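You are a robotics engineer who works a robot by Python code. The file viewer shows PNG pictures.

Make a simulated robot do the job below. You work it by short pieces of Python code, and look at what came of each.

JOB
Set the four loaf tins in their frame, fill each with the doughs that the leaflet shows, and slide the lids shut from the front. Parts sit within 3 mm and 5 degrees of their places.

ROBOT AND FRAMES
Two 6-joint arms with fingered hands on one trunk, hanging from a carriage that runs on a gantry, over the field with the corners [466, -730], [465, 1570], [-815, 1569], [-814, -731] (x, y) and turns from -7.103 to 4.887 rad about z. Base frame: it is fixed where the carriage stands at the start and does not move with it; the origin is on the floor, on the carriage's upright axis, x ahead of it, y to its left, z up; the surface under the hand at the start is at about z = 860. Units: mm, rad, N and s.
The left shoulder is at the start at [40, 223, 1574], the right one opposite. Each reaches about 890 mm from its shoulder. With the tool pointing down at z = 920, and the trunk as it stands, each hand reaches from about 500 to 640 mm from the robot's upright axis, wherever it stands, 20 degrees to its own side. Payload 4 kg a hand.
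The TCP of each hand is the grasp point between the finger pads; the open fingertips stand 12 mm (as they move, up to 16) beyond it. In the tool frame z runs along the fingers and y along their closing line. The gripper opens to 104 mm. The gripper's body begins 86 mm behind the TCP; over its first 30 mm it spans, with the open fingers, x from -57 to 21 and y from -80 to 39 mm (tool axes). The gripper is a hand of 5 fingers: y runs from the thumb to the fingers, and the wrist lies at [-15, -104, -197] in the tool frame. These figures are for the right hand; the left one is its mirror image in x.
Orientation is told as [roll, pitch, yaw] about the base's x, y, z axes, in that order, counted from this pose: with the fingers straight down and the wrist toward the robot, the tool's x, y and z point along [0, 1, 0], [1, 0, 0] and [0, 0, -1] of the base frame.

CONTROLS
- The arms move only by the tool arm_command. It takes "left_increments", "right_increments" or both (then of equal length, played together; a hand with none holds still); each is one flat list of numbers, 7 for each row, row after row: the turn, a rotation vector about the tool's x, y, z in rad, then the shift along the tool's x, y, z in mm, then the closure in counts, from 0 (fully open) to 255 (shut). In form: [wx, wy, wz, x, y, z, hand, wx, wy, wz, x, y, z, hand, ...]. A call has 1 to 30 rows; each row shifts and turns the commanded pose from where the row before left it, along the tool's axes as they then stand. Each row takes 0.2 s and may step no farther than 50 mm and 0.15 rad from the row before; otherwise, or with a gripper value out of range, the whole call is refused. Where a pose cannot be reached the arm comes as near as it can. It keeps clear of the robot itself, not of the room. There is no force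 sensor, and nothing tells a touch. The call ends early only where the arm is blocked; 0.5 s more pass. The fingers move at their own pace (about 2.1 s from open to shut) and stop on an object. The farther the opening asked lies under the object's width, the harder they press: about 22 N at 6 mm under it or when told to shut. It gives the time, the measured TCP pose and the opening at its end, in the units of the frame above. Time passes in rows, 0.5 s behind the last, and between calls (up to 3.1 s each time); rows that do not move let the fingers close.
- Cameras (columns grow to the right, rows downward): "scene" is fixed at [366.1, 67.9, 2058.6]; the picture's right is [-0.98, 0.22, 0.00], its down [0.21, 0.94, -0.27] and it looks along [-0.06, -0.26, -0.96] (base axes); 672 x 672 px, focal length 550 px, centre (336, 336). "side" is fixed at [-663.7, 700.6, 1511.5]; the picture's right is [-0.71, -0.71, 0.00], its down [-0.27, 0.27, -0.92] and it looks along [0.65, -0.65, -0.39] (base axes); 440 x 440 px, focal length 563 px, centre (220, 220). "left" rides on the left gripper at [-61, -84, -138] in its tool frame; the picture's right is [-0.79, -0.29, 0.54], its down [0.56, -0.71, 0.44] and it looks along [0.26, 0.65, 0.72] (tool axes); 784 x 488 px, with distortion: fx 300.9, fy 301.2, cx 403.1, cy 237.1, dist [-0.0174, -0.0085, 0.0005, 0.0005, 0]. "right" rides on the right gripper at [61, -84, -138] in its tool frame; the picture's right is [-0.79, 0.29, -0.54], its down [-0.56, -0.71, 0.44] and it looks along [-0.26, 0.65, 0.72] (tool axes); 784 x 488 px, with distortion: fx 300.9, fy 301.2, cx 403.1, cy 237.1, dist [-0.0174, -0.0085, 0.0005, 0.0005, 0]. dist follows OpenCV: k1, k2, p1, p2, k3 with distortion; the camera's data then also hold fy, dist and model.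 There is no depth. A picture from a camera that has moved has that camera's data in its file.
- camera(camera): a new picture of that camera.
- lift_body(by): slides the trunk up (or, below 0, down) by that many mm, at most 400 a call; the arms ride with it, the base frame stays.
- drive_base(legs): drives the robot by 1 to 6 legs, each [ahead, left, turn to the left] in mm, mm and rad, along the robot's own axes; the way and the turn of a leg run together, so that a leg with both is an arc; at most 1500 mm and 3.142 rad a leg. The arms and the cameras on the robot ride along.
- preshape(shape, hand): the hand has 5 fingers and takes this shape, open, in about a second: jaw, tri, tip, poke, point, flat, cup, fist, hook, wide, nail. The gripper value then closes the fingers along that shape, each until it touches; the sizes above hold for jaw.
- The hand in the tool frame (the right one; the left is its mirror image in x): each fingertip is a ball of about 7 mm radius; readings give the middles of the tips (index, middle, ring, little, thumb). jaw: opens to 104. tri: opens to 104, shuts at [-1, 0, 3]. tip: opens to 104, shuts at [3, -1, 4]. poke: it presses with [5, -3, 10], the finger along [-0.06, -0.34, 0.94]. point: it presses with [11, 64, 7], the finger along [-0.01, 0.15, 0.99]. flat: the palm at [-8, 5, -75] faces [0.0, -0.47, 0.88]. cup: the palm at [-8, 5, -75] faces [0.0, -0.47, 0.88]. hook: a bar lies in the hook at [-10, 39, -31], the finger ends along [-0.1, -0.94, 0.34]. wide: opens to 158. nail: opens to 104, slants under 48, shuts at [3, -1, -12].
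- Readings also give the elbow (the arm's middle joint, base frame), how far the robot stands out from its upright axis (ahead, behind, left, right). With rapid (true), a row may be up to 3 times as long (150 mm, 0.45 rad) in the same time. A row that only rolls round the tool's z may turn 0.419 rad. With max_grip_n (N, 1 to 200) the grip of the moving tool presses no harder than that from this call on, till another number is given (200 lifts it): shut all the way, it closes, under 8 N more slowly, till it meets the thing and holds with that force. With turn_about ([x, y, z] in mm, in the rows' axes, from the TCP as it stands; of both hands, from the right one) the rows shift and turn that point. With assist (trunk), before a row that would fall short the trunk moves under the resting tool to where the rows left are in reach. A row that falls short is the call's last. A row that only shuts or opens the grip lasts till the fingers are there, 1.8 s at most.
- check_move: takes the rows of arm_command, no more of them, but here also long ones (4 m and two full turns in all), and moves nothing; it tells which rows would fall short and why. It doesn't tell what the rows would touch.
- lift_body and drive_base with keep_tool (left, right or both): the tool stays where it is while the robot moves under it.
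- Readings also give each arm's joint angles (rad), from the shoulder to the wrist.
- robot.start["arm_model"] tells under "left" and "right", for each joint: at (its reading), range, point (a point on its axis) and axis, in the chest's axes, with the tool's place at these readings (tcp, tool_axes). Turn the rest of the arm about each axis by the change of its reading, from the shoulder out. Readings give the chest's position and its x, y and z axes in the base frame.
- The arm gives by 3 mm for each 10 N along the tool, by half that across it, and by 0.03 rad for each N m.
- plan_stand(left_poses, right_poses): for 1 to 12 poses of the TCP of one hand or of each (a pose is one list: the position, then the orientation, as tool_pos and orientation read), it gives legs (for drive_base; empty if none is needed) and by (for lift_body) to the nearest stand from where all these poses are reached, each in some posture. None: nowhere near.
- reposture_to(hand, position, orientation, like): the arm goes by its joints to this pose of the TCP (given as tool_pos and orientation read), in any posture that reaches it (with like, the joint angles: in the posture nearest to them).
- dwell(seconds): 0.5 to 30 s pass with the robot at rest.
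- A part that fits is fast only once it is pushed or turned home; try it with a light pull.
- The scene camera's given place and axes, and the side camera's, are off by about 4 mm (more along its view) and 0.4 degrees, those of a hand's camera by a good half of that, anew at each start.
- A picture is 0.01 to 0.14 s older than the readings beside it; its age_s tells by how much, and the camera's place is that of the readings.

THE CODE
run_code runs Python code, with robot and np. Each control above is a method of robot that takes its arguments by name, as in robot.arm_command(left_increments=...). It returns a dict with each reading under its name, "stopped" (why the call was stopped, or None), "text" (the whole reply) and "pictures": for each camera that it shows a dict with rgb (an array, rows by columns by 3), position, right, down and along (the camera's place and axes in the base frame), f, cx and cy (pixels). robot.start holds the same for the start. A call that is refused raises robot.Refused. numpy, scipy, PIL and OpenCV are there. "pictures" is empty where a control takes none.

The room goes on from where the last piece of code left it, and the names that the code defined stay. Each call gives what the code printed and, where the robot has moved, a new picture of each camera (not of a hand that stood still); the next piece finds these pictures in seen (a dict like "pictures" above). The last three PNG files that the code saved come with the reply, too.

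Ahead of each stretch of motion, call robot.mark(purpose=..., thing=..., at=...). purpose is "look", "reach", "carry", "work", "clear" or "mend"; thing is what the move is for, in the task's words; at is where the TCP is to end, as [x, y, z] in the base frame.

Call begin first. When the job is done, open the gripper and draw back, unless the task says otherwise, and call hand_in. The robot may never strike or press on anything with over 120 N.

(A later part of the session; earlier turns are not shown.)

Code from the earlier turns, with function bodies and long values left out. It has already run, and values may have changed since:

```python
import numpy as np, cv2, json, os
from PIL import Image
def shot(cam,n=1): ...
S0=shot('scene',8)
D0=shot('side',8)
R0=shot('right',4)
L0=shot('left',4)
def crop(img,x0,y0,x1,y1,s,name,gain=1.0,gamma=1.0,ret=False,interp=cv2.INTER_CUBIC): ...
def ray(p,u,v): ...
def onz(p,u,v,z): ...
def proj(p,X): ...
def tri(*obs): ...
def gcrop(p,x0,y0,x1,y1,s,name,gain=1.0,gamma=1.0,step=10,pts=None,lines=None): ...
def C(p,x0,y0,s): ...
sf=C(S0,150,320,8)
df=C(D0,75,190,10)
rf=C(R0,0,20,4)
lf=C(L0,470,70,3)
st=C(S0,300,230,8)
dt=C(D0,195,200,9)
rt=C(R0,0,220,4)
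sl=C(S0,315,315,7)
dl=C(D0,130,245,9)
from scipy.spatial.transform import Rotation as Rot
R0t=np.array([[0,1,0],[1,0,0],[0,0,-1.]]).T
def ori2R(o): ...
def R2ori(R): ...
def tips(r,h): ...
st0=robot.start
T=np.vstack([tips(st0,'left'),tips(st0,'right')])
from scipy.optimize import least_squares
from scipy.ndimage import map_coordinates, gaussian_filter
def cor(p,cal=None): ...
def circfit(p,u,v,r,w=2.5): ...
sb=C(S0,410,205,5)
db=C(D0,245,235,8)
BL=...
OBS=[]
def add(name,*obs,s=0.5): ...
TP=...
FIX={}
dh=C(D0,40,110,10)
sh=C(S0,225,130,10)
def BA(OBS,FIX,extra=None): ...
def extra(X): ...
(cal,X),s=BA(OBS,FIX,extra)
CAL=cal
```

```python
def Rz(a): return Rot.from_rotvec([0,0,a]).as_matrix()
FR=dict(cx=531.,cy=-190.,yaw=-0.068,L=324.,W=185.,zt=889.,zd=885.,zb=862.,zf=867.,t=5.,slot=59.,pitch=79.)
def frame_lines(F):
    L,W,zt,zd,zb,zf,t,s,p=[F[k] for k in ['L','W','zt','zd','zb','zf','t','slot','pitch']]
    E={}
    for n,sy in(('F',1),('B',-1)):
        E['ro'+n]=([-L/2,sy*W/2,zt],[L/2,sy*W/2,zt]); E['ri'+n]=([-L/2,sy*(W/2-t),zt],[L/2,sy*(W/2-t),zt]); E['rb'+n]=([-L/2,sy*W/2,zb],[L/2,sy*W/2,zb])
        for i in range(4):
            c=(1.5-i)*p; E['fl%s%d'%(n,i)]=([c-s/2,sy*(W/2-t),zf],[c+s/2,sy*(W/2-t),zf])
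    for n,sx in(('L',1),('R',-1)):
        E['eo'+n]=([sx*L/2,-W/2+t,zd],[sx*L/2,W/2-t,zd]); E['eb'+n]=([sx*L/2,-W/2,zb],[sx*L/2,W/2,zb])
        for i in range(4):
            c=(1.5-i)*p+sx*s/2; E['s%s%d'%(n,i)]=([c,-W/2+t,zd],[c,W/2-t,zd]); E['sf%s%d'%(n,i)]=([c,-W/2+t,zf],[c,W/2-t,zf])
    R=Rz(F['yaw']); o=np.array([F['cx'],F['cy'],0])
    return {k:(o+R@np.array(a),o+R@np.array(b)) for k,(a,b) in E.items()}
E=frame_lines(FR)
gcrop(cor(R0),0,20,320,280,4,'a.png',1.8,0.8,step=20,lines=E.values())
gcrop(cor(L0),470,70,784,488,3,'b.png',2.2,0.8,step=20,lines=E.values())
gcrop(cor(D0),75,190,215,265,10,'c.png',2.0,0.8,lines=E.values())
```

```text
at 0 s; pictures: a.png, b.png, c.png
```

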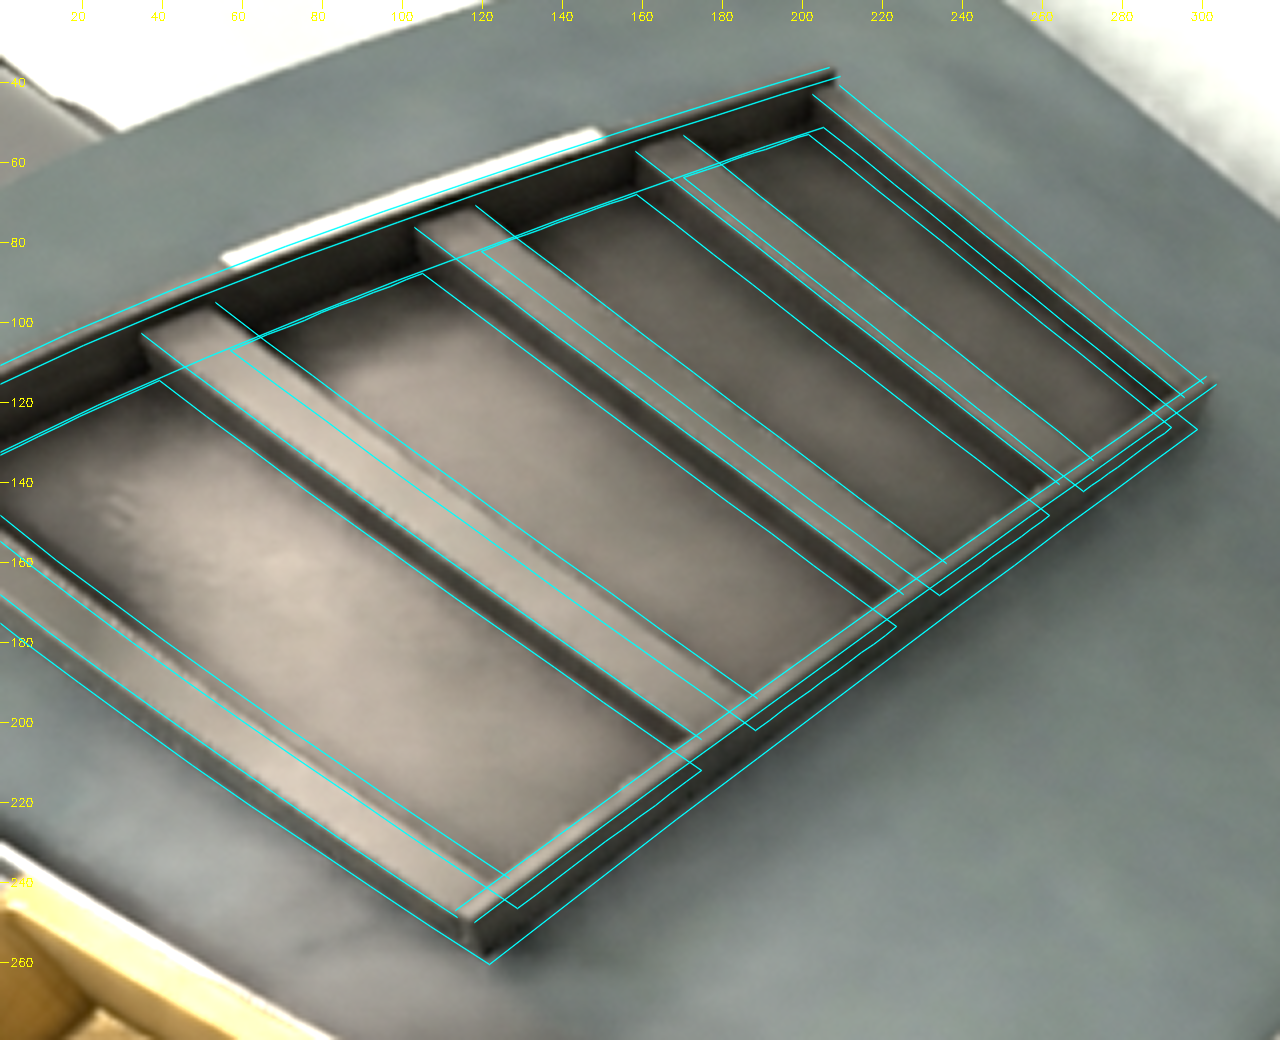

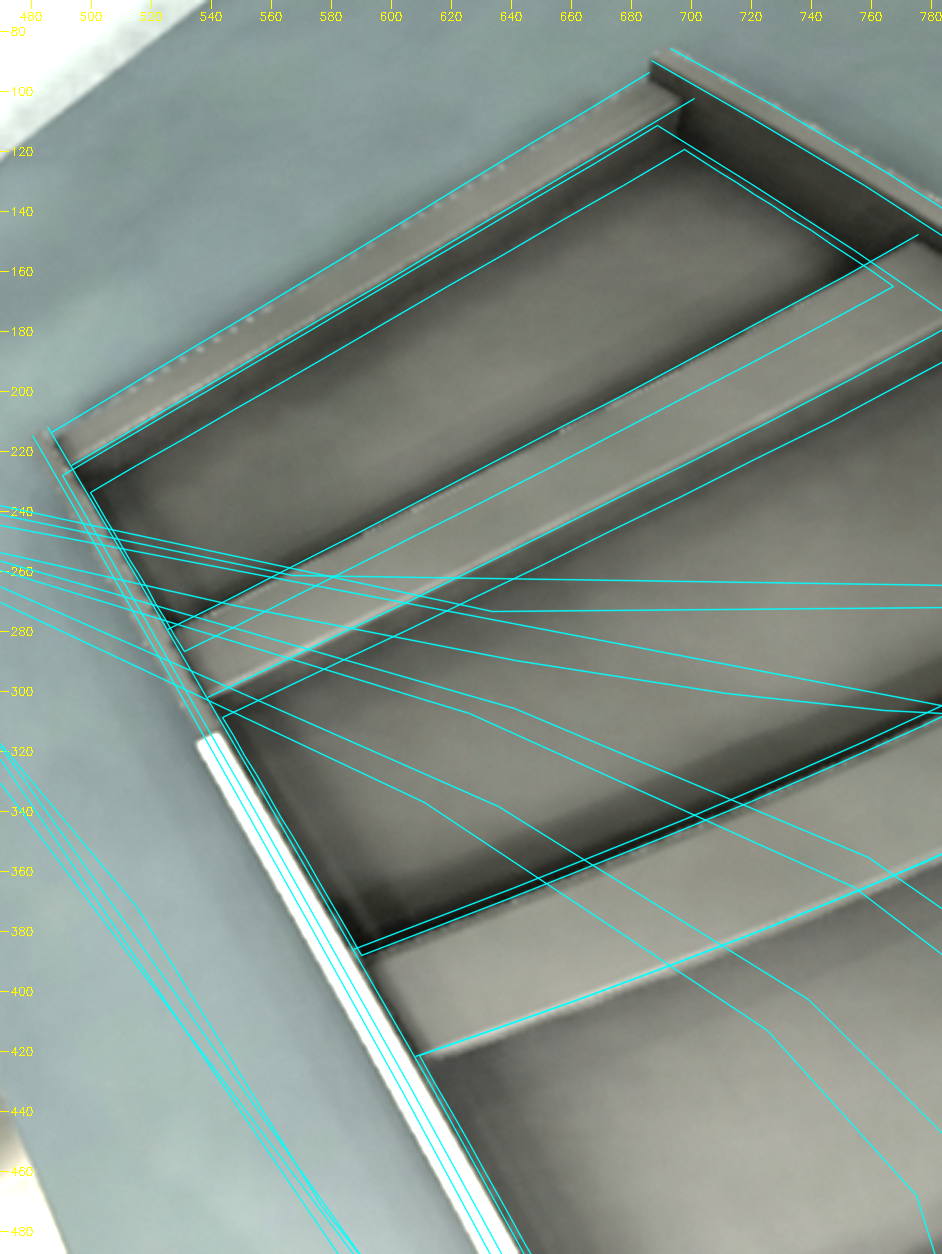

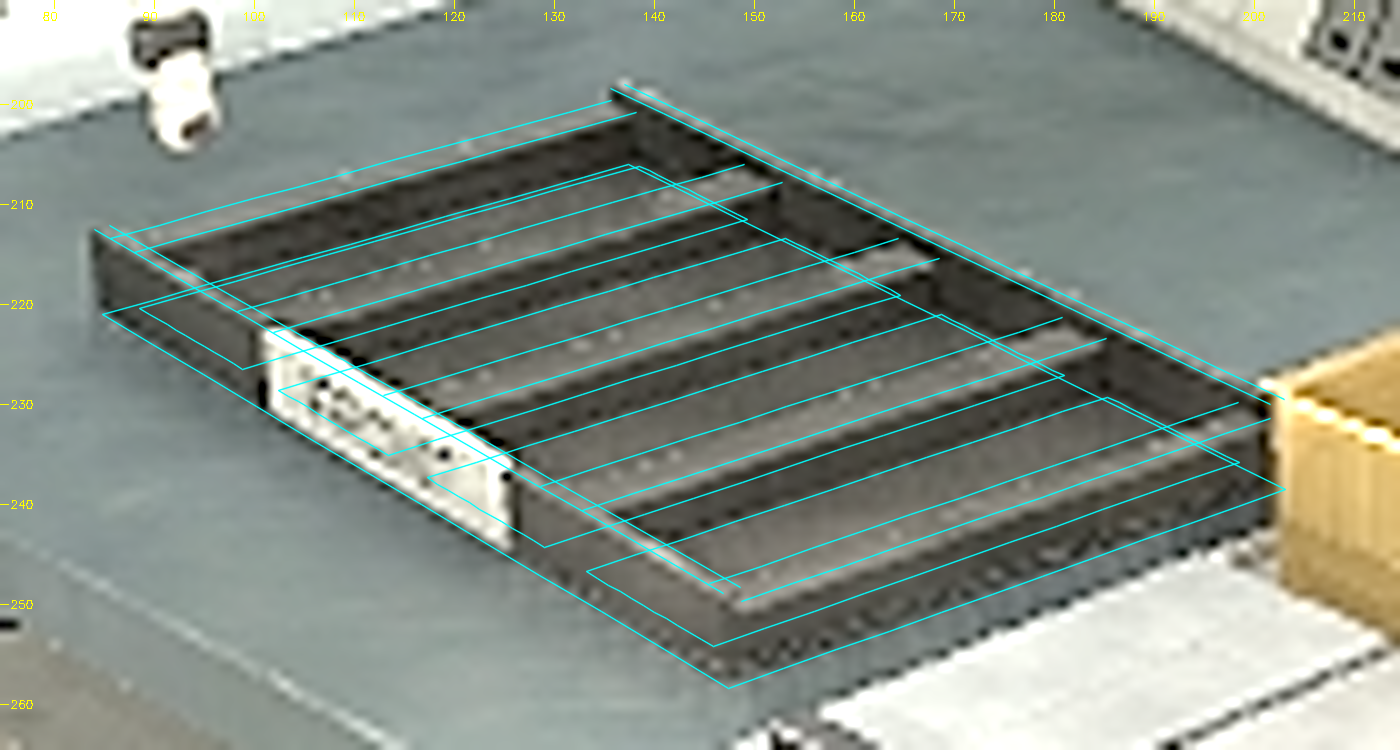

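```python
def inview(p,X,m=4):
    Y=np.atleast_2d(X)-p['position']; z=Y@p['along']; r=np.hypot(Y@p['right'],Y@p['down'])/np.maximum(z,1e-6)
    q=proj(p,X); h,w=p['rgb'].shape[:2]
    return (z>10)&(r<1.8)&(q[:,0]>m)&(q[:,0]<w-m)&(q[:,1]>m)&(q[:,1]<h-m)
def gcrop(p,x0,y0,x1,y1,s,name,gain=1.0,gamma=1.0,step=10,pts=None,lines=None,px=None):
    a=crop(p['rgb'],x0,y0,x1,y1,s,None,gain,gamma,True).copy()
    f=lambda u,v:(int(round((u-x0+0.5)*s-0.5)),int(round((v-y0+0.5)*s-0.5)))
    if step:
      for u in range((x0//step+1)*step,x1,step):
        X=f(u,0)[0]; cv2.line(a,(X,0),(X,8),(255,255,0),1); cv2.putText(a,str(u),(X-12,20),0,0.38,(255,255,0),1)
      for v in range((y0//step+1)*step,y1,step):
        Y=f(0,v)[1]; cv2.line(a,(0,Y),(8,Y),(255,255,0),1); cv2.putText(a,str(v),(10,Y+4),0,0.38,(255,255,0),1)
    if pts is not None:
        pts=np.atleast_2d(pts)
        for (u,v),ok in zip(proj(p,pts),inview(p,pts,0)):
            if ok: cv2.drawMarker(a,f(u,v),(255,0,255),cv2.MARKER_CROSS,9,1)
    if px is not None:
        for u,v in px: cv2.circle(a,f(u,v),1,(255,0,0),-1)
    if lines is not None:
        for A,B in lines:
            Xs=np.linspace(A,B,30); q=proj(p,Xs); ok=inview(p,Xs,-20)
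            for i in range(29):
                if ok[i] and ok[i+1]: cv2.line(a,f(*q[i]),f(*q[i+1]),(0,255,255),1,cv2.LINE_AA)
    if name: Image.fromarray(a).save(name)
    return a
def gimg(p):
    if 'g' not in p: p['g']=gaussian_filter(np.log(p['rgb'].astype(float)+12),(0.5,0.5,0))
    return p['g']
def edge_meas(p,A,B,t0=0.08,t1=0.92,w=2.0,n=6,sign=0,minc=0.02):
    # returns (t, point px, normal px) for n stretches along the edge
    g=gimg(p); q=cor(p); out=[]; A=np.array(A);B=np.array(B)
    ts=np.linspace(t0,t1,n+1)
    for a,b in zip(ts[:-1],ts[1:]):
        tt=np.linspace(a,b,15); Xs=A+np.outer(tt,B-A)
        if not inview(q,Xs).all(): continue
        uv=proj(q,Xs); d=uv[-1]-uv[0]
        if np.linalg.norm(d)<1: continue
        d/=np.linalg.norm(d); nn=np.array([-d[1],d[0]])
        o=np.arange(-w-.5,w+.51,0.1); G=uv[:,None,:]+o[None,:,None]*nn
        pr=np.stack([map_coordinates(g[...,c],[G[...,1],G[...,0]],order=1).mean(0) for c in range(3)],1)
        dg=(pr[10:]-pr[:-10]); oo=o[5:-5]
        m=np.linalg.norm(dg,axis=1) if sign==0 else sign*dg.sum(1)/1.732
        i=m.argmax()
        if 0<i<len(m)-1 and m[i]>minc: out.append((tt[7],uv[7]+oo[i]*nn,nn))
    return out
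def efit(model,par,free,specs,ws=(2.5,1.5,1.2),calfree=(),prior=None,sig=0.35,useOBS=None,verbose=True):
    global CAL
    par=dict(par)
    for w in ws:
        E=model(par); M=[]
        for sp in specs:
            p,k=sp[:2]; kw=dict(sp[2]) if len(sp)>2 else {}
            kw['w']=kw.get('w',1)*w
            for t,uv,nn in edge_meas(p,*E[k],**kw): M.append((p,k,t,uv,nn))
        views={id(m[0]):m[0] for m in M}
        idx={v:[i for i,m in enumerate(M) if id(m[0])==v] for v in views}
        UV=np.array([m[3] for m in M]); NN=np.array([m[4] for m in M]); TT=np.array([m[2] for m in M])[:,None]
        def un(x):
            P=dict(par); P.update(zip(free,x)); cal=dict(CAL)
            for i,c in enumerate(calfree): cal[c]=x[len(free)+6*i:len(free)+6*i+6]
            return P,cal
        def res(x):
            P,cal=un(x); E=model(P); A=np.array([E[m[1]][0] for m in M]);B=np.array([E[m[1]][1] for m in M]); X=A+TT*(B-A); r=np.zeros(len(M))
            for v,ii in idx.items(): r[ii]=((proj(cor(views[v],cal),X[ii])-UV[ii])*NN[ii]).sum(1)
            return r
        def f(x):
            P,cal=un(x); r=list(res(x)/sig)
            for c in calfree: r+=list(cal[c]/(np.array([4.5,4.5,4.5,3,3,5]) if c in('scene','side') else np.array([2.5,2.5,2.5,1.6,1.6,2.5])))
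            for k,(m,s) in (prior or {}).items(): r.append((P[k]-m)/s)
            if useOBS: r+=list(useOBS(P,cal))
            return np.array(r)
        x0=np.r_[[par[k] for k in free],*[CAL[c] for c in calfree]]
        s=least_squares(f,x0,loss='soft_l1',f_scale=1.0,x_scale='jac'); par,CAL=un(s.x)
    r=res(s.x); sd=np.sqrt(np.diag(np.linalg.pinv(s.jac.T@s.jac)))
    if verbose:
        print('n',len(M),'rms',round(float(np.sqrt(np.mean(r**2))),2),'med',round(float(np.median(abs(r))),2)); print({k:(round(float(par[k]),4 if abs(par[k])<1 else 1),round(float(d),4 if abs(par[k])<1 else 1)) for k,d in zip(free,sd)})
    efit.M=M; efit.r=r
    return par
def tin_lines(x,y,z,R,P,pre=''):
    # origin: centre of the rim; P: tw flange width, tl length, th height, bw body width, wt wall
    tw,tl,th,bw,wt=[P[k] for k in ['tw','tl','th','bw','wt']]; E={}
    for n,s in(('L',1),('R',-1)):
        E['fo'+n]=([s*tw/2,-tl/2,0],[s*tw/2,tl/2,0]); E['fi'+n]=([s*(bw/2-wt),-tl/2+wt,0],[s*(bw/2-wt),tl/2-wt,0])
        E['bo'+n]=([s*bw/2,-tl/2,-th],[s*bw/2,tl/2,-th]); E['bi'+n]=([s*(bw/2-wt),-tl/2+wt,-th+wt],[s*(bw/2-wt),tl/2-wt,-th+wt])
    for n,s in(('F',1),('B',-1)):
        E['eo'+n]=([-tw/2,s*tl/2,0],[tw/2,s*tl/2,0]); E['ei'+n]=([-bw/2+wt,s*(tl/2-wt),0],[bw/2-wt,s*(tl/2-wt),0])
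        E['bo'+n]=([-bw/2,s*tl/2,-th],[bw/2,s*tl/2,-th]); E['bi'+n]=([-bw/2+wt,s*(tl/2-wt),-th+wt],[bw/2-wt,s*(tl/2-wt),-th+wt])
        for m,sx in(('L',1),('R',-1)): E['v'+n+m]=([sx*bw/2,s*tl/2,-3],[sx*bw/2,s*tl/2,-th])
    o=np.array([x,y,z]); return {pre+k:(o+R@np.array(a),o+R@np.array(b)) for k,(a,b) in E.items()}
PAR=dict(FR); PAR.update(zd=883,zb=865,zf=869,slot=60,tw=66.,tl=173.5,th=56.,bw=55.,wt=2.,tx=286.2,tp=78.,ty=-308.,tz=922.,tyaw=0.)
def world(P):
    E=frame_lines(P)
    for i in range(4):
        c=np.array([P['tx'],P['ty'],0])+Rz(P['tyaw'])@[-P['tp']*i,0,0]
        E.update(tin_lines(c[0],c[1],P['tz'],Rz(P['tyaw']),P,'t%d'%i))
    return E
E=world(PAR)
gcrop(cor(R0),0,220,240,488,4,'a.png',1.0,step=20,lines=[v for k,v in E.items() if k[0]=='t'])
gcrop(cor(D0),195,200,345,295,9,'b.png',1.2,lines=[v for k,v in E.items() if k[:2] in('t3','t0')]);
gcrop(cor(S0),300,230,470,360,8,'c.png',1.2,lines=[v for k,v in E.items() if k[:2] in('t3','t0')]);
```

```text
at 0 s; pictures: a.png, b.png, c.png
```

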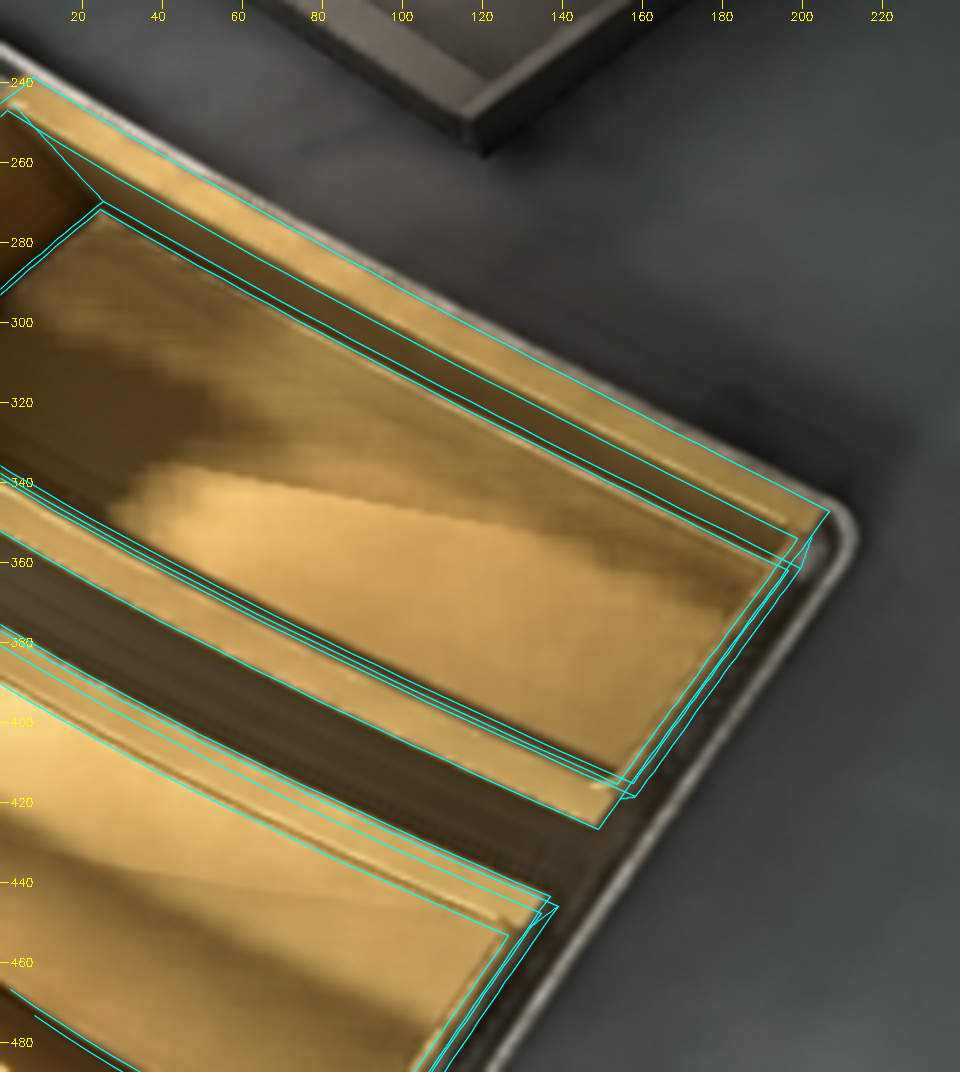

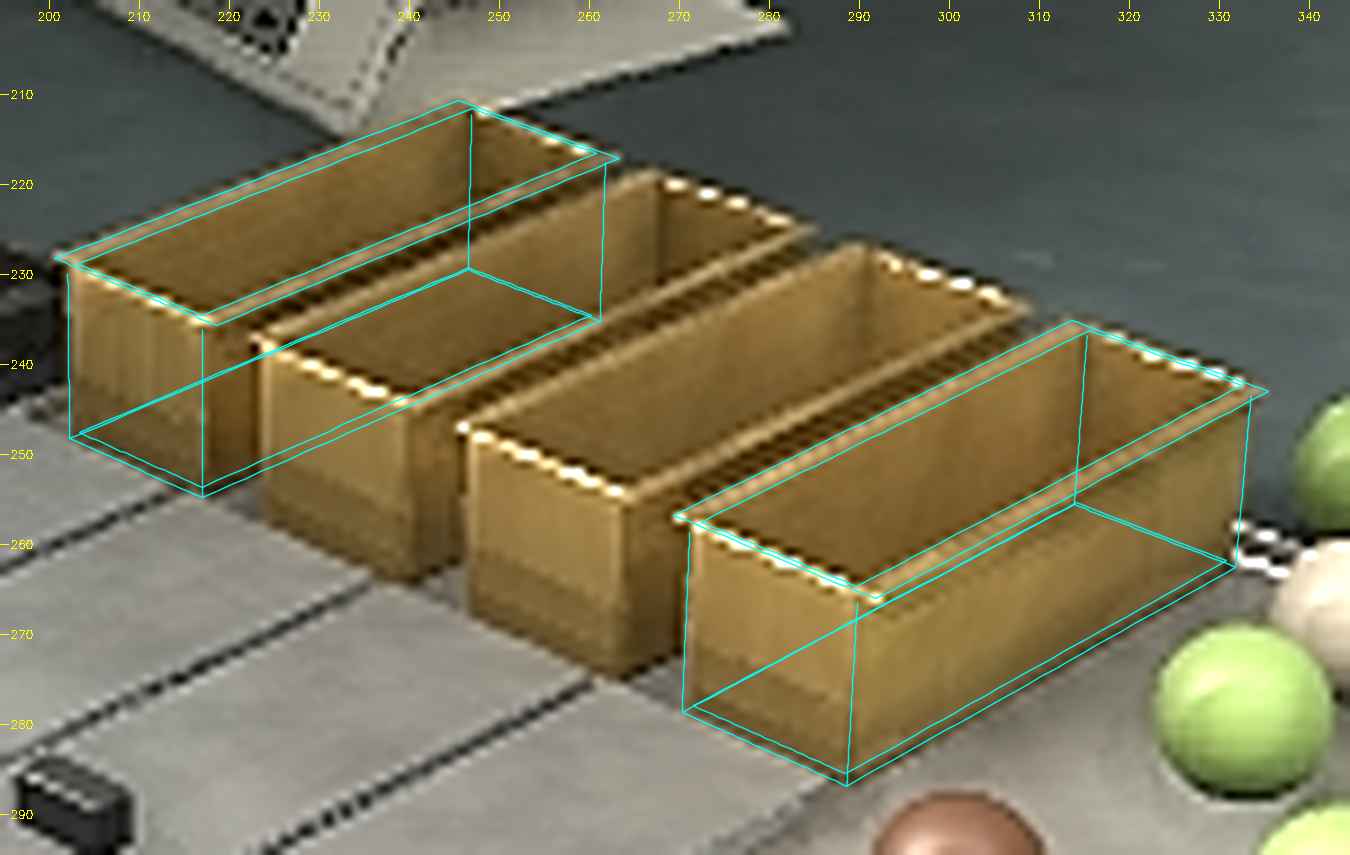

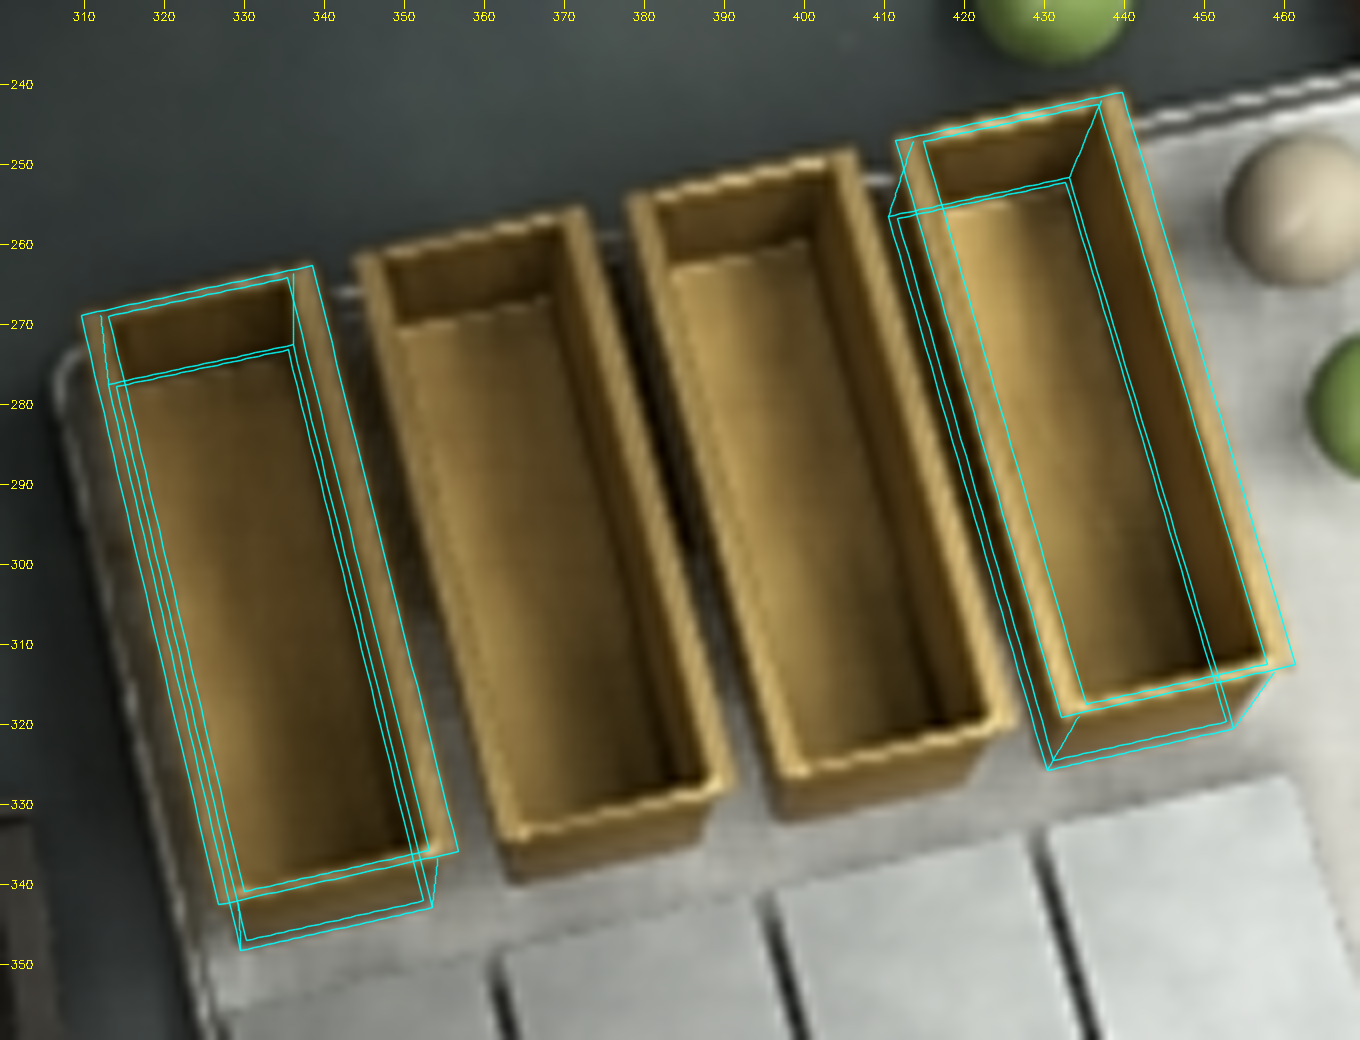

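```python
SP=[]
for k in ['roB','riB','eoL','eoR']+['s%s%d'%(n,i) for n in 'LR' for i in range(4)]:
    SP.append((S0,k,dict(t1=.55) if k in('sL2','sR1','sL1') else {}))
SP+= [(S0,'roF',dict(t0=.02,t1=.25,n=3)),(S0,'riF',dict(t0=.03,t1=.25,n=3)),(S0,'roF',dict(t0=.88,t1=.98,n=2)),(S0,'riF',dict(t0=.86,t1=.96,n=2))]
for k in ['roB','riB','eoL','eoR','riF','rbB']+['s%s%d'%(n,i) for n in 'LR' for i in range(4)]: SP.append((R0,k,dict(w=.8)))
SP+=[(R0,'roF',dict(t0=.7,t1=.98,n=2)),(R0,'roF',dict(t0=.1,t1=.3,n=2))]+[(R0,'sfL%d'%i,dict(t0=.2,w=.8)) for i in range(4)]
for k in ['roB','riB','eoL','sL0','sR0','sL1','sR1','sL2']: SP.append((L0,k,dict(n=10,w=1.3)))
SP+=[(L0,'roF',dict(t0=.7,t1=.98,n=4)),(L0,'riF',dict(t0=.7,t1=.98,n=4))]
for k in ['roB','eoL','eoR','ebR','rbF']+['sL%d'%i for i in range(4)]: SP.append((D0,k,dict(w=.6,t0=.15,t1=.85)))
for i in range(4):
    t='t%d'%i
    SP+=[(S0,t+k,dict(n=3,w=.7)) for k in ['foL','foR','eoB','boF','fiR']]
    SP+=[(D0,t+k,dict(n=3,w=.6)) for k in ['foR','eoB']]
SP+=[(D0,'t0foL',dict(w=.6)),(D0,'t3boR',dict(t0=.05,t1=.9,w=.6)),(D0,'t3vBR',dict(n=2,w=.6)),(D0,'t3vFR',dict(n=2,w=.6))]
SP+=[(R0,k) for k in ['t0foL','t0foR','t0fiL','t1foL','t0fiR']]+[(R0,'t0eoB',dict(w=.6)),(R0,'t1eoB',dict(w=.6))]
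def mkobs(OBS,FIX):
    def u(P,cal):
        V={id(o[1]):cor(o[1],cal) for o in OBS}; r=[]; G={}
        for o in OBS: G.setdefault(o[0],[]).append(o)
        zb=[]
        for n,os_ in G.items():
            X=FIX[n] if n in FIX else tri(*[(V[id(o[1])],o[2],o[3]) for o in os_])[0]
            if n in BL and n[1]!='0': zb.append(X[2])
            for o in os_: r+=list((proj(V[id(o[1])],X)[0]-o[2:4])/o[4])
        if zb: r+=list((np.array(zb)-np.mean(zb))/.4)
        return r
    return u
OB2=[o for o in OBS if o[0] in BL or o[0] in FIX or o[0][:2]=='lf' or o[0][0]=='k']
PAR=efit(world,PAR,['cx','cy','yaw','L','W','zt','zd','zb','zf','t','slot','pitch','tw','tl','th','bw','tx','tp','ty','tz','tyaw'],SP,calfree=list(CAL),useOBS=mkobs(OB2,FIX))
print(CAL)
def showM(p): return [m[3] for m in efit.M if m[0] is p]
E=world(PAR)
gcrop(cor(S0),150,230,470,445,4,'a.png',1.8,.8,px=showM(S0));
gcrop(cor(L0),470,70,784,488,3,'b.png',2.2,0.8,step=20,lines=[v for k,v in E.items() if k[:2] in('ro','ri','sL','sR','eo')],px=showM(L0));
```

```text
n 389 rms 0.28 med 0.12
{'cx': (532.3, 1.3), 'cy': (-189.1, 1.0), 'yaw': (-0.0645, 0.0019), 'L': (326.6, 0.9), 'W': (181.3, 0.7), 'zt': (888.6, 1.2), 'zd': (881.9, 1.1), 'zb': (862.9, 1.2), 'zf': (868.0, 1.2), 't': (3.1, 0.3), 'slot': (60.4, 0.2), 'pitch': (80.2, 0.2), 'tw': (66.4, 0.2), 'tl': (174.1, 0.6), 'th': (57.4, 0.6), 'bw': (56.8, 0.2), 'tx': (286.3, 1.1), 'tp': (78.1, 0.2), 'ty': (-309.1, 1.1), 'tz': (922.0, 1.3), 'tyaw': (0.002, 0.002)}
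{'scene': array([-4. , -0.1,  2.9,  1.6,  1.6, -9.1]), 'side': array([-1.1,  2.9, -2.3,  0.8, -2.1,  0.1]), 'left': array([ 2.9, -0.7,  1.2,  0.9,  1.1,  4.4]), 'right': array([ 3.7, -0.2, -1.4, -0.4,  3. , -2.6])}
at 0 s; pictures: a.png, b.png
```

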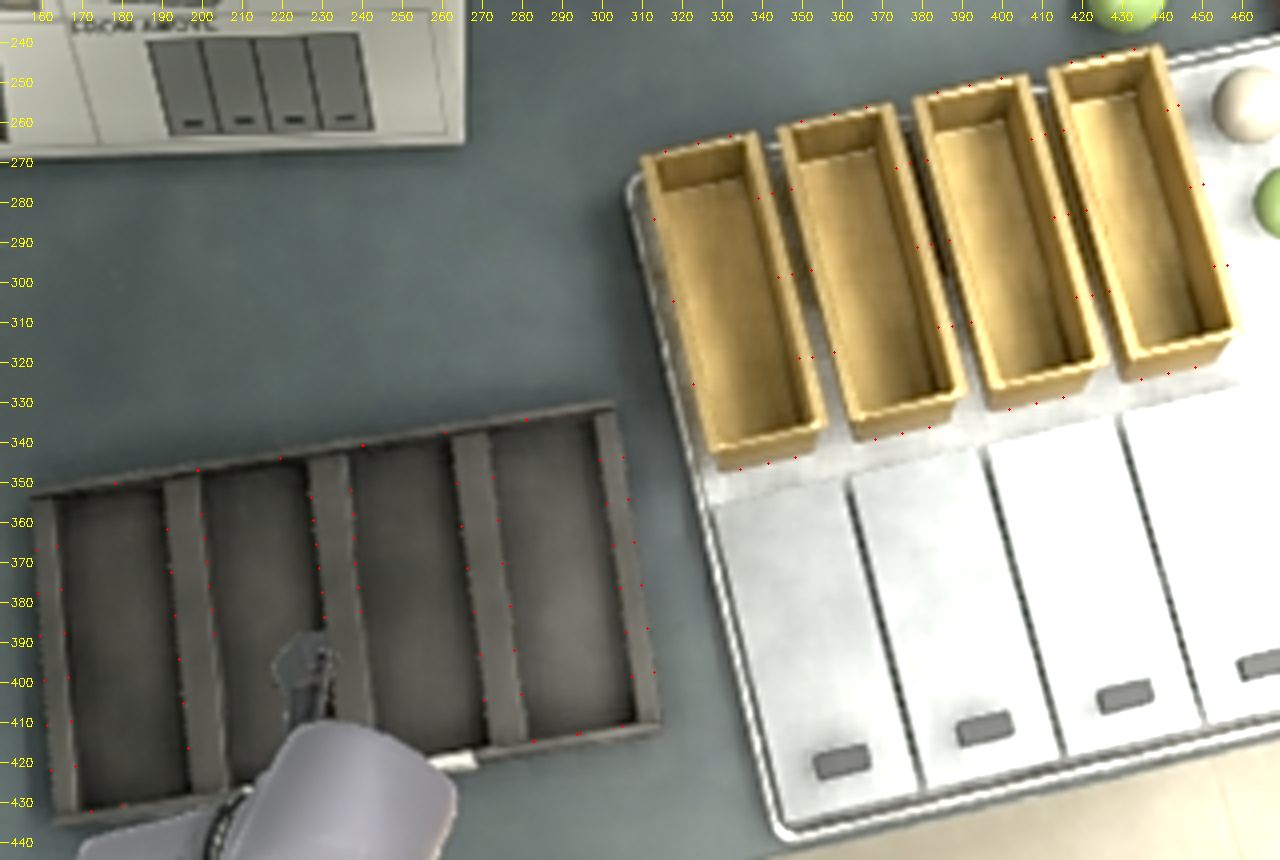

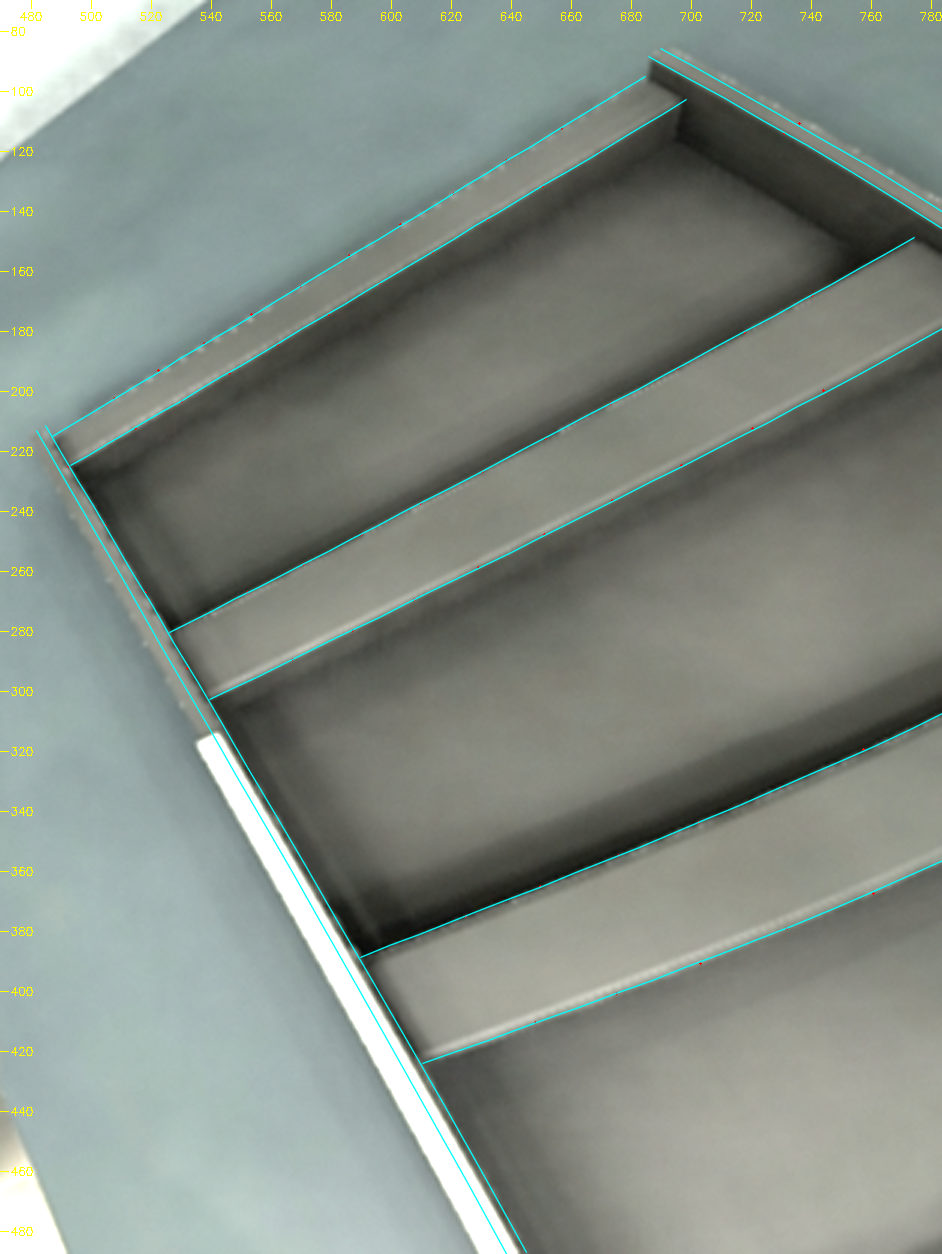

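```python
AM=robot.start['arm_model']
JI=[0,1,3,4,5,6]
def rod(ax,a):
    K=np.array([[0,-ax[2],ax[1]],[ax[2],0,-ax[0]],[-ax[1],ax[0],0]]); return np.eye(3)+np.sin(a)*K+(1-np.cos(a))*K@K
MOD={}
for h in AM:
    m=AM[h]; ax=np.array(m['axis'])[JI]; ax/=np.linalg.norm(ax,axis=1)[:,None]
    MOD[h]=dict(at=np.array(m['at'])[JI],rng=np.array(m['range'])[JI],pt=np.array(m['point'])[JI],ax=ax,tcp=np.array(m['tcp']),R=np.array(m['tool_axes']).T)
def fk(h,q):
    m=MOD[h]; R=np.eye(3); t=np.zeros(3); P=[];A=[]
    for i in range(6):
        P.append(R@m['pt'][i]+t); A.append(R@m['ax'][i])
        Ri=rod(m['ax'][i],q[i]-m['at'][i]); t=t+R@(m['pt'][i]-Ri@m['pt'][i]); R=R@Ri
    return R@m['tcp']+t,R@m['R'],np.array(P),np.array(A)
def rv(R): return Rot.from_matrix(R).as_rotvec()
def ik(h,p,R,q0,it=60,lim=True):
    q=np.array(q0,float); m=MOD[h]
    for i in range(it):
        x,Rc,P,A=fk(h,q); e=np.r_[p-x,300*rv(R@Rc.T)]
        if np.linalg.norm(e)<0.05: break
        J=np.vstack([np.cross(A,x-P).T,300*A.T]); d=np.linalg.solve(J.T@J+25*np.eye(6),J.T@e)
        q=q+d*min(1,0.35/abs(d).max())
        if lim: q=np.clip(q,m['rng'][:,0],m['rng'][:,1])
    return q,np.linalg.norm(e)
def toch(stand,p,R):
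    x,y,hd,z=stand; Q=Rz(-hd); return Q@(np.array(p)-[x,y,z]),Q@R
def Ry(yaw,pitch=0,roll=0): # tool yaw about z; pitch about the tool's x, roll about its y
    return Rz(yaw)@R0t@Rot.from_rotvec([pitch,0,0]).as_matrix()@Rot.from_rotvec([0,roll,0]).as_matrix()
def allik(h,stand,p,R,n=25):
    pc,Rc=toch(stand,p,R); rs=np.random.RandomState(0); out=[]; m=MOD[h]
    for i in range(n):
        q,e=ik(h,pc,Rc,rs.uniform(m['rng'][:,0],m['rng'][:,1]))
        if e<0.5 and not any(abs(q-o).max()<.05 for o in out): out.append(q)
    return out
np.set_printoptions(precision=2,suppress=True,linewidth=170)
for h in ['left','right']:
    x,R,P,A=fk(h,MOD[h]['at']); print(h,MOD[h]['rng'].T); print(P); 
    print(allik(h,(0,0,0,1574),st0[h+'_tool_pos'],Ry(0)))
    print('wrist in tool',(P[4]-x)@R,(P[5]-x)@R,A[5]@R)
    print(fk(h,np.array([0,0,0.035,0,0,0]))[2:],fk(h,np.array([0,0,0.035,0,0,0]))[:2])
```

```text
left [[-1.15 -0.4   0.03 -2.86 -2.01 -3.  ]
 [ 2.97  2.57  2.51  2.86  2.01  3.  ]]
[[  40.   152.4    0. ]
 [  40.   223.     0. ]
 [ 288.2  111.7 -212.9]
 [ 357.4   78.3 -282.1]
 [ 505.6  -36.7 -395.4]
 [ 538.7  -36.7 -439.3]]
[]
wrist in tool [  15.01 -104.42 -197.29] [  15.03  -71.32 -153.4 ] [-0.  -0.6 -0.8]
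(array([[  40.  ,  152.4 ,    0.  ],
       [  40.  ,  223.  ,    0.  ],
       [  70.25,  222.99, -344.1 ],
       [  43.46,  223.03, -443.97],
       [  50.74,  285.63, -653.86],
       [  52.66,  285.61, -708.81]]), array([[ 0.  , -1.  ,  0.  ],
       [ 1.  ,  0.  , -0.  ],
       [ 0.  , -1.  , -0.  ],
       [-0.03, -0.  ,  1.  ],
       [-0.  , -1.  , -0.  ],
       [-0.03, -0.  ,  1.  ]])) (array([  23.1 ,  270.58, -875.37]), array([[-0.  ,  0.82, -0.57],
       [ 1.  ,  0.  , -0.  ],
       [ 0.  , -0.57, -0.82]]))
right [[-1.15 -0.4   0.03 -2.86 -2.01 -3.  ]
 [ 2.97  2.57  2.51  2.86  2.01  3.  ]]
[[  40.  -152.3    0. ]
 [  40.  -223.     0. ]
 [ -35.  -534.3 -129.5]
 [  45.4 -521.7 -193.3]
 [ 249.3 -484.5 -264.6]
 [ 282.4 -484.5 -308.5]]
[array([-0.69,  1.46,  1.78, -2.34,  0.33, -2.46]), array([-1.09,  2.03,  2.  ,  2.85,  0.52, -0.85]), array([-0.73,  1.13,  2.01,  0.35, -0.55,  0.82]), array([-1.12,  1.66,  1.8 , -0.68, -0.31,  2.33])]
wrist in tool [ -15.  -104.4 -197.2] [ -15.   -71.3 -153.3] [0.  0.6 0.8]
(array([[  40.  , -152.3 ,    0.  ],
       [  40.  , -223.  ,    0.  ],
       [  70.26, -222.99, -344.07],
       [  43.38, -222.97, -443.93],
       [  50.79, -285.52, -653.87],
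       [  52.72, -285.52, -708.82]]), array([[ 0.  , -1.  ,  0.  ],
       [-1.  ,  0.  , -0.  ],
       [ 0.  , -1.  , -0.  ],
       [ 0.04,  0.  , -1.  ],
       [ 0.  , -1.  , -0.  ],
       [ 0.03,  0.  , -1.  ]])) (array([  23.21, -270.5 , -875.29]), array([[ 0.  ,  0.82, -0.57],
       [ 1.  ,  0.  ,  0.  ],
       [ 0.  , -0.57, -0.82]]))
at 0 s; pictures: none, as the robot has not moved
```

```python
def margin(h,q):
    r=MOD[h]['rng']; return np.minimum(q-r[:,0],r[:,1]-q).min()
def smin(h,q):
    x,R,P,A=fk(h,q); J=np.vstack([np.cross(A,x-P).T,300*A.T]); return np.linalg.svd(J)[1][-1]
def track(h,stand,poses,q,ds=40,da=.15):
    # follows straight lines through poses; returns list of q at poses, worst error, margin, smin
    pc,Rc=fk(h,q)[:2]; out=[];we=0;wm=9;ws=1e9
    for p,R in poses:
        p,R=toch(stand,p,R); w=rv(Rc.T@R); n=int(max(1,np.linalg.norm(p-pc)/ds,np.linalg.norm(w)/da))+1
        for k in range(1,n+1):
            q,e=ik(h,pc+(p-pc)*k/n,Rc@Rot.from_rotvec(w*k/n).as_matrix(),q,it=15); we=max(we,e); wm=min(wm,margin(h,q)); ws=min(ws,smin(h,q))
        pc,Rc=p,R; out.append(q)
    return out,we,wm,ws
def slot(i,dy=0,dx=0): return (np.array([PAR['cx'],PAR['cy'],0])+Rz(PAR['yaw'])@[(1.5-i)*80+dx,dy,0])[:2]
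FY=PAR['yaw']
A=[]
for i in range(4):
    x=52+78*i-27; s=slot(i,0,-27)
    A+=[([x,-309,990],Ry(0)),([x,-309,905],Ry(0)),([x,-309,990],Ry(0)),([*s,990],Ry(FY)),([*s,905],Ry(FY)),([*s,990],Ry(FY))]
for stand in [(0,0,0,1574),(0,0,0,1474),(0,0,0,1424),(60,0,0,1500),(0,100,0,1424),(100,100,0,1474),(0,200,-.5,1424),(100,200,-.5,1424),(200,300,-.8,1400),(300,300,-1,1400),(400,300,-1.3,1400)]:
    p,R=toch(stand,*A[0]); q,e=ik('right',p,R,MOD['right']['at'])
    o,we,wm,ws=track('right',stand,A,q); print(stand,round(we,1),round(wm,2),round(ws),o[1],o[4])
```

```text
(0, 0, 0, 1574) 280.8 0.0 0 [-1.03  0.11  1.68  0.22 -0.   -0.11] [ 0.74  0.06  0.07 -2.86  0.17  2.95]
(0, 0, 0, 1474) 747.4 0.0 4 [-1.15  0.53  1.84 -1.89 -0.2   2.39] [ 0.45 -0.15  0.92 -0.27 -0.75  0.22]
(0, 0, 0, 1424) 756.8 0.0 1 [-1.15  1.07  2.29 -2.33 -1.7   2.49] [ 0.43 -0.16  1.13 -0.25 -0.93  0.17]
(60, 0, 0, 1500) 715.9 0.0 1 [-1.15  0.52  1.72 -2.36 -0.28  2.86] [ 0.25  0.09  1.19 -2.86  0.78  3.  ]
(0, 100, 0, 1424) 875.7 0.0 1 [-1.15  1.74  2.34 -1.79 -2.    2.39] [-1.15  2.57  1.36 -0.36 -0.38  3.  ]
(100, 100, 0, 1474) 859.4 0.0 0 [-1.15  0.92  1.72 -2.08 -0.7   2.95] [ 0.12  0.04  1.43 -0.   -0.9   0.07]
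(0, 200, -0.5, 1424) 69.0 0.0 0 [-0.86  1.11  1.66 -1.1   0.27  1.83] [ 1.07 -0.25  0.03  0.01 -0.49 -0.23]
(100, 200, -0.5, 1424) 403.1 0.0 0 [-1.15  1.19  1.8   0.16  0.12  0.58] [-1.15  2.57  1.39 -0.61 -0.42  3.  ]
(200, 300, -0.8, 1400) 557.8 0.0 2 [-0.46  1.1   1.16 -1.01  0.91  1.41] [-1.15  2.57  1.81  2.74  1.01  0.12]
(300, 300, -1, 1400) 594.5 0.0 25 [-1.15  1.96  1.31  0.62  0.79  0.43] [-1.15  2.57  1.99  2.74  1.25  0.01]
(400, 300, -1.3, 1400) 149.4 0.0 16 [ 0.75  0.62  0.53  1.07 -1.59 -1.88] [ 0.47 -0.4   1.11  0.1  -1.3  -1.07]
at 0 s; pictures: none, as the robot has not moved
```

```python
def bfk(h,Q):
    m=MOD[h]; N=len(Q); R=np.tile(np.eye(3),(N,1,1)); t=np.zeros((N,3)); P=[];A=[]
    for i in range(6):
        P.append(R@m['pt'][i]+t); A.append(R@m['ax'][i]); ax=m['ax'][i]
        K=np.array([[0,-ax[2],ax[1]],[ax[2],0,-ax[0]],[-ax[1],ax[0],0]]); a=(Q[:,i]-m['at'][i])[:,None,None]
        Ri=np.eye(3)+np.sin(a)*K+(1-np.cos(a))*(K@K); t=t+np.einsum('nij,nj->ni',R,m['pt'][i]-Ri@m['pt'][i]); R=R@Ri
    return R@m['tcp']+t,R@m['R'],np.stack(P,1),np.stack(A,1)
def bik(h,p,R,Q,it=8):
    m=MOD[h]; Q=Q.copy()
    for i in range(it+1):
        x,Rc,P,A=bfk(h,Q); e=np.c_[p-x,300*Rot.from_matrix(R@Rc.transpose(0,2,1)).as_rotvec()]
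        Jt=np.concatenate([np.cross(A,x[:,None]-P),300*A],2); H=Jt@Jt.transpose(0,2,1)
        if i==it: break
        d=np.linalg.solve(H+25*np.eye(6),(Jt@e[...,None]))[...,0]
        Q=np.clip(Q+d*np.minimum(1,.4/(abs(d).max(1,keepdims=True)+1e-9)),m['rng'][:,0],m['rng'][:,1])
    return Q,np.linalg.norm(e,axis=1),np.sqrt(np.maximum(np.linalg.eigvalsh(H)[:,0],0)),P
def btoch(ST,p,R):
    Qz=Rot.from_rotvec(np.outer(-ST[:,2],[0,0,1])).as_matrix(); return np.einsum('nij,nj->ni',Qz,np.array(p)-ST[:,[0,1,3]]),Qz@R
def densify(poses,ds=70,da=.25):
    out=[poses[0]]
    for (a,Ra),(b,Rb) in zip(poses[:-1],poses[1:]):
        a=np.array(a,float);b=np.array(b,float); w=rv(Ra.T@Rb); n=int(max(np.linalg.norm(b-a)/ds,np.linalg.norm(w)/da))+1
        out+=[(a+(b-a)*k/n,Ra@Rot.from_rotvec(w*k/n).as_matrix()) for k in range(1,n+1)]
    return out
def search(h,poses,ST,seeds=None,top=8,show=True,xwall=800):
    m=MOD[h]; rs=np.random.RandomState(1); ST=np.array(ST,float)
    if seeds is None:
        ST=np.repeat(ST,4,0); Q=rs.uniform(m['rng'][:,0],m['rng'][:,1],(len(ST),6)); Q[:,:3]=[0.1,0.4,1.3]
    else:
        Q=np.tile(seeds,(len(ST),1)); ST=np.repeat(ST,len(seeds),0)
    D=densify(poses); Q,e,s,P=bik(h,*btoch(ST,*D[0]),Q,30); ok=e<1; ST,Q=ST[ok],Q[ok]
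    sc=np.full(len(Q),1e9); mg=np.full(len(Q),9.); lo=Q.copy();hi=Q.copy(); Q0=Q.copy()
    for p,R in D:
        if not len(Q): break
        Qn,e,s,P=bik(h,*btoch(ST,p,R),Q,5); ex=ST[:,0]+np.cos(ST[:,2])*P[:,2,0]-np.sin(ST[:,2])*P[:,2,1]
        g=np.minimum(Qn-m['rng'][:,0],m['rng'][:,1]-Qn).min(1); ok=(e<2)&(abs(Qn-Q).max(1)<.9)&(ex<xwall)
        sc=np.minimum(sc,s); mg=np.minimum(mg,g); lo=np.minimum(lo,Qn);hi=np.maximum(hi,Qn)
        ST,Q,sc,mg,lo,hi,Q0=[a[ok] for a in (ST,Qn,sc,mg,lo,hi,Q0)]
    val=np.minimum(sc,mg*300); o=np.argsort(-val); res=[]
    for i in o:
        if any(np.allclose(ST[i],r[0]) and abs(Q0[i]-r[3]).max()<.1 for r in res): continue
        res.append((ST[i],sc[i],mg[i],Q0[i],lo[i],hi[i]))
        if len(res)>=top: break
    if show:
        print(h,len(o),'ok')
        for r in res: print(r[0],round(r[1]),round(r[2],2),'lo',r[4],'hi',r[5])
    return res
import itertools,time
grid=list(itertools.product([-200,-50,100,250,400],[-150,0,150,300,450],[0.4,0,-.4,-.8,-1.2,-1.57,-2],[1350,1450,1550,1620]))
def tinposes(yaw,sx):
    return [([52+sx,-309,905],Ry(yaw)),([52+sx,-309,990],Ry(yaw)),([*slot(0,0,sx),990],Ry(FY+yaw)),([*slot(0,0,sx),905],Ry(FY+yaw)),([286+sx,-309,905],Ry(yaw))]
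t=time.time()
for h in ['right','left']:
    print('yaw 0'); search(h,tinposes(0,-27),grid)
    print('yaw pi'); search(h,tinposes(np.pi,27),grid)
print(time.time()-t)
```

```text
yaw 0
right 8 ok
[ 250.   150.    -0.4 1620. ] 33 0.07 lo [-1.08  0.07  0.55 -2.67  0.27  0.47] hi [ 0.2   0.66  1.53 -0.19  0.92  2.57]
[ 400.   300.    -1.2 1350. ] 48 0.06 lo [ 0.27 -0.24  0.53 -2.8   1.38  1.11] hi [ 0.51  1.    1.59 -1.59  1.69  2.16]
[ 400.     0.    -0.8 1620. ] 46 0.04 lo [-1.08 -0.31  0.51 -2.82  0.45  0.32] hi [-0.23  0.69  1.71 -0.51  1.04  2.03]
[ 400.   150.    -0.8 1550. ] 40 0.01 lo [-1.14 -0.02  0.53 -2.68  0.44  0.59] hi [-0.07  1.07  1.76 -0.28  1.13  2.27]
yaw pi
right 0 ok
yaw 0
left 3 ok
[ -50.  150.   -2. 1550.] 62 0.11 lo [-1.04 -0.26  0.91 -0.83 -1.76  1.95] hi [ 0.18  1.07  1.8   0.37 -0.68  2.5 ]
yaw pi
left 9 ok
[ 250.  150.   -2. 1550.] 58 0.27 lo [-0.84 -0.07  0.71 -2.59  0.89  0.63] hi [ 0.34  1.05  1.55 -0.81  1.25  1.86]
[ 250.    0.   -2. 1620.] 57 0.17 lo [-0.95 -0.22  0.58 -2.7   0.7   0.3 ] hi [ 0.03  0.78  1.61 -0.88  1.09  1.74]
[ 250.  150.   -2. 1550.] 48 0.08 lo [-0.9  -0.32  0.98  0.27 -1.45 -2.14] hi [ 0.32  1.29  1.94  2.41 -0.66 -1.11]
[ 100.    150.     -1.57 1350.  ] 54 0.06 lo [ 0.08 -0.25  0.67 -2.71  1.67  0.77] hi [ 0.39  1.11  1.71 -1.45  1.94  1.87]
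[ 100.   -150.     -1.57 1550.  ] 38 0.05 lo [-1.04 -0.35  0.4  -2.78  0.85  0.11] hi [-0.34  1.1   1.96 -0.92  1.4   1.44]
[ 250.  300.   -2. 1450.] 9 0.09 lo [-0.39  0.03  0.13 -2.49  0.9   0.83] hi [ 0.88  1.18  1.32 -1.01  1.44  1.85]
8.32495903968811
at 0 s; pictures: none, as the robot has not moved
```

```python
import matplotlib; matplotlib.use('Agg'); import matplotlib.pyplot as plt
def wmap(h,R,dz,xs,ys):
    XY=np.array(list(itertools.product(ys,xs)))[:,::-1]; p=np.c_[XY,np.full(len(XY),-dz)]; best={1:np.zeros(len(p)),-1:np.zeros(len(p))}; m=MOD[h]
    for q4,q5,q6 in itertools.product([-1.5,0,1.5],[-1,1],[-1.8,0,1.8]):
        Q=np.tile([0.1,0.5,1.3,q4,q5,q6],(len(p),1)); Q,e,s,P=bik(h,p,np.tile(R,(len(p),1,1)),Q,18)
        g=np.minimum(Q-m['rng'][:,0],m['rng'][:,1]-Q).min(1); v=np.minimum(s,300*g)*(e<1)
        for sg in best: best[sg]=np.maximum(best[sg],v*(np.sign(Q[:,4])==sg))
    return {k:v.reshape(len(ys),len(xs)) for k,v in best.items()}
xs=np.arange(-300,851,50); ys=np.arange(-900,301,50)
yaws=[-90,-45,0,45,90,135]; dzs=[350,450,550,650]
figs={sg:plt.subplots(len(dzs),len(yaws),figsize=(18,12)) for sg in(1,-1)}
t=time.time()
for i,dz in enumerate(dzs):
    for j,yw in enumerate(yaws):
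        b=wmap('right',Ry(np.radians(yw)),dz,xs,ys)
        for sg in b:
            ax=figs[sg][1][i,j]; ax.imshow(b[sg],origin='lower',extent=[xs[0]-25,xs[-1]+25,ys[0]-25,ys[-1]+25],vmin=0,vmax=130); ax.set_title('q5 %+d dz %d yaw %d'%(sg,dz,yw),fontsize=9); ax.grid(alpha=.3)
for sg,n in((1,'a.png'),(-1,'b.png')): figs[sg][0].tight_layout(); figs[sg][0].savefig(n,dpi=80)
plt.close('all'); print(time.time()-t)
```

```text
Traceback (most recent call last):
  File "code15", line 2, in <module>
    import matplotlib; matplotlib.use('Agg'); import matplotlib.pyplot as plt
    ^^^^^^^^^^^^^^^^^
ModuleNotFoundError: No module named 'matplotlib'
at 0 s; pictures: none, as the robot has not moved
```

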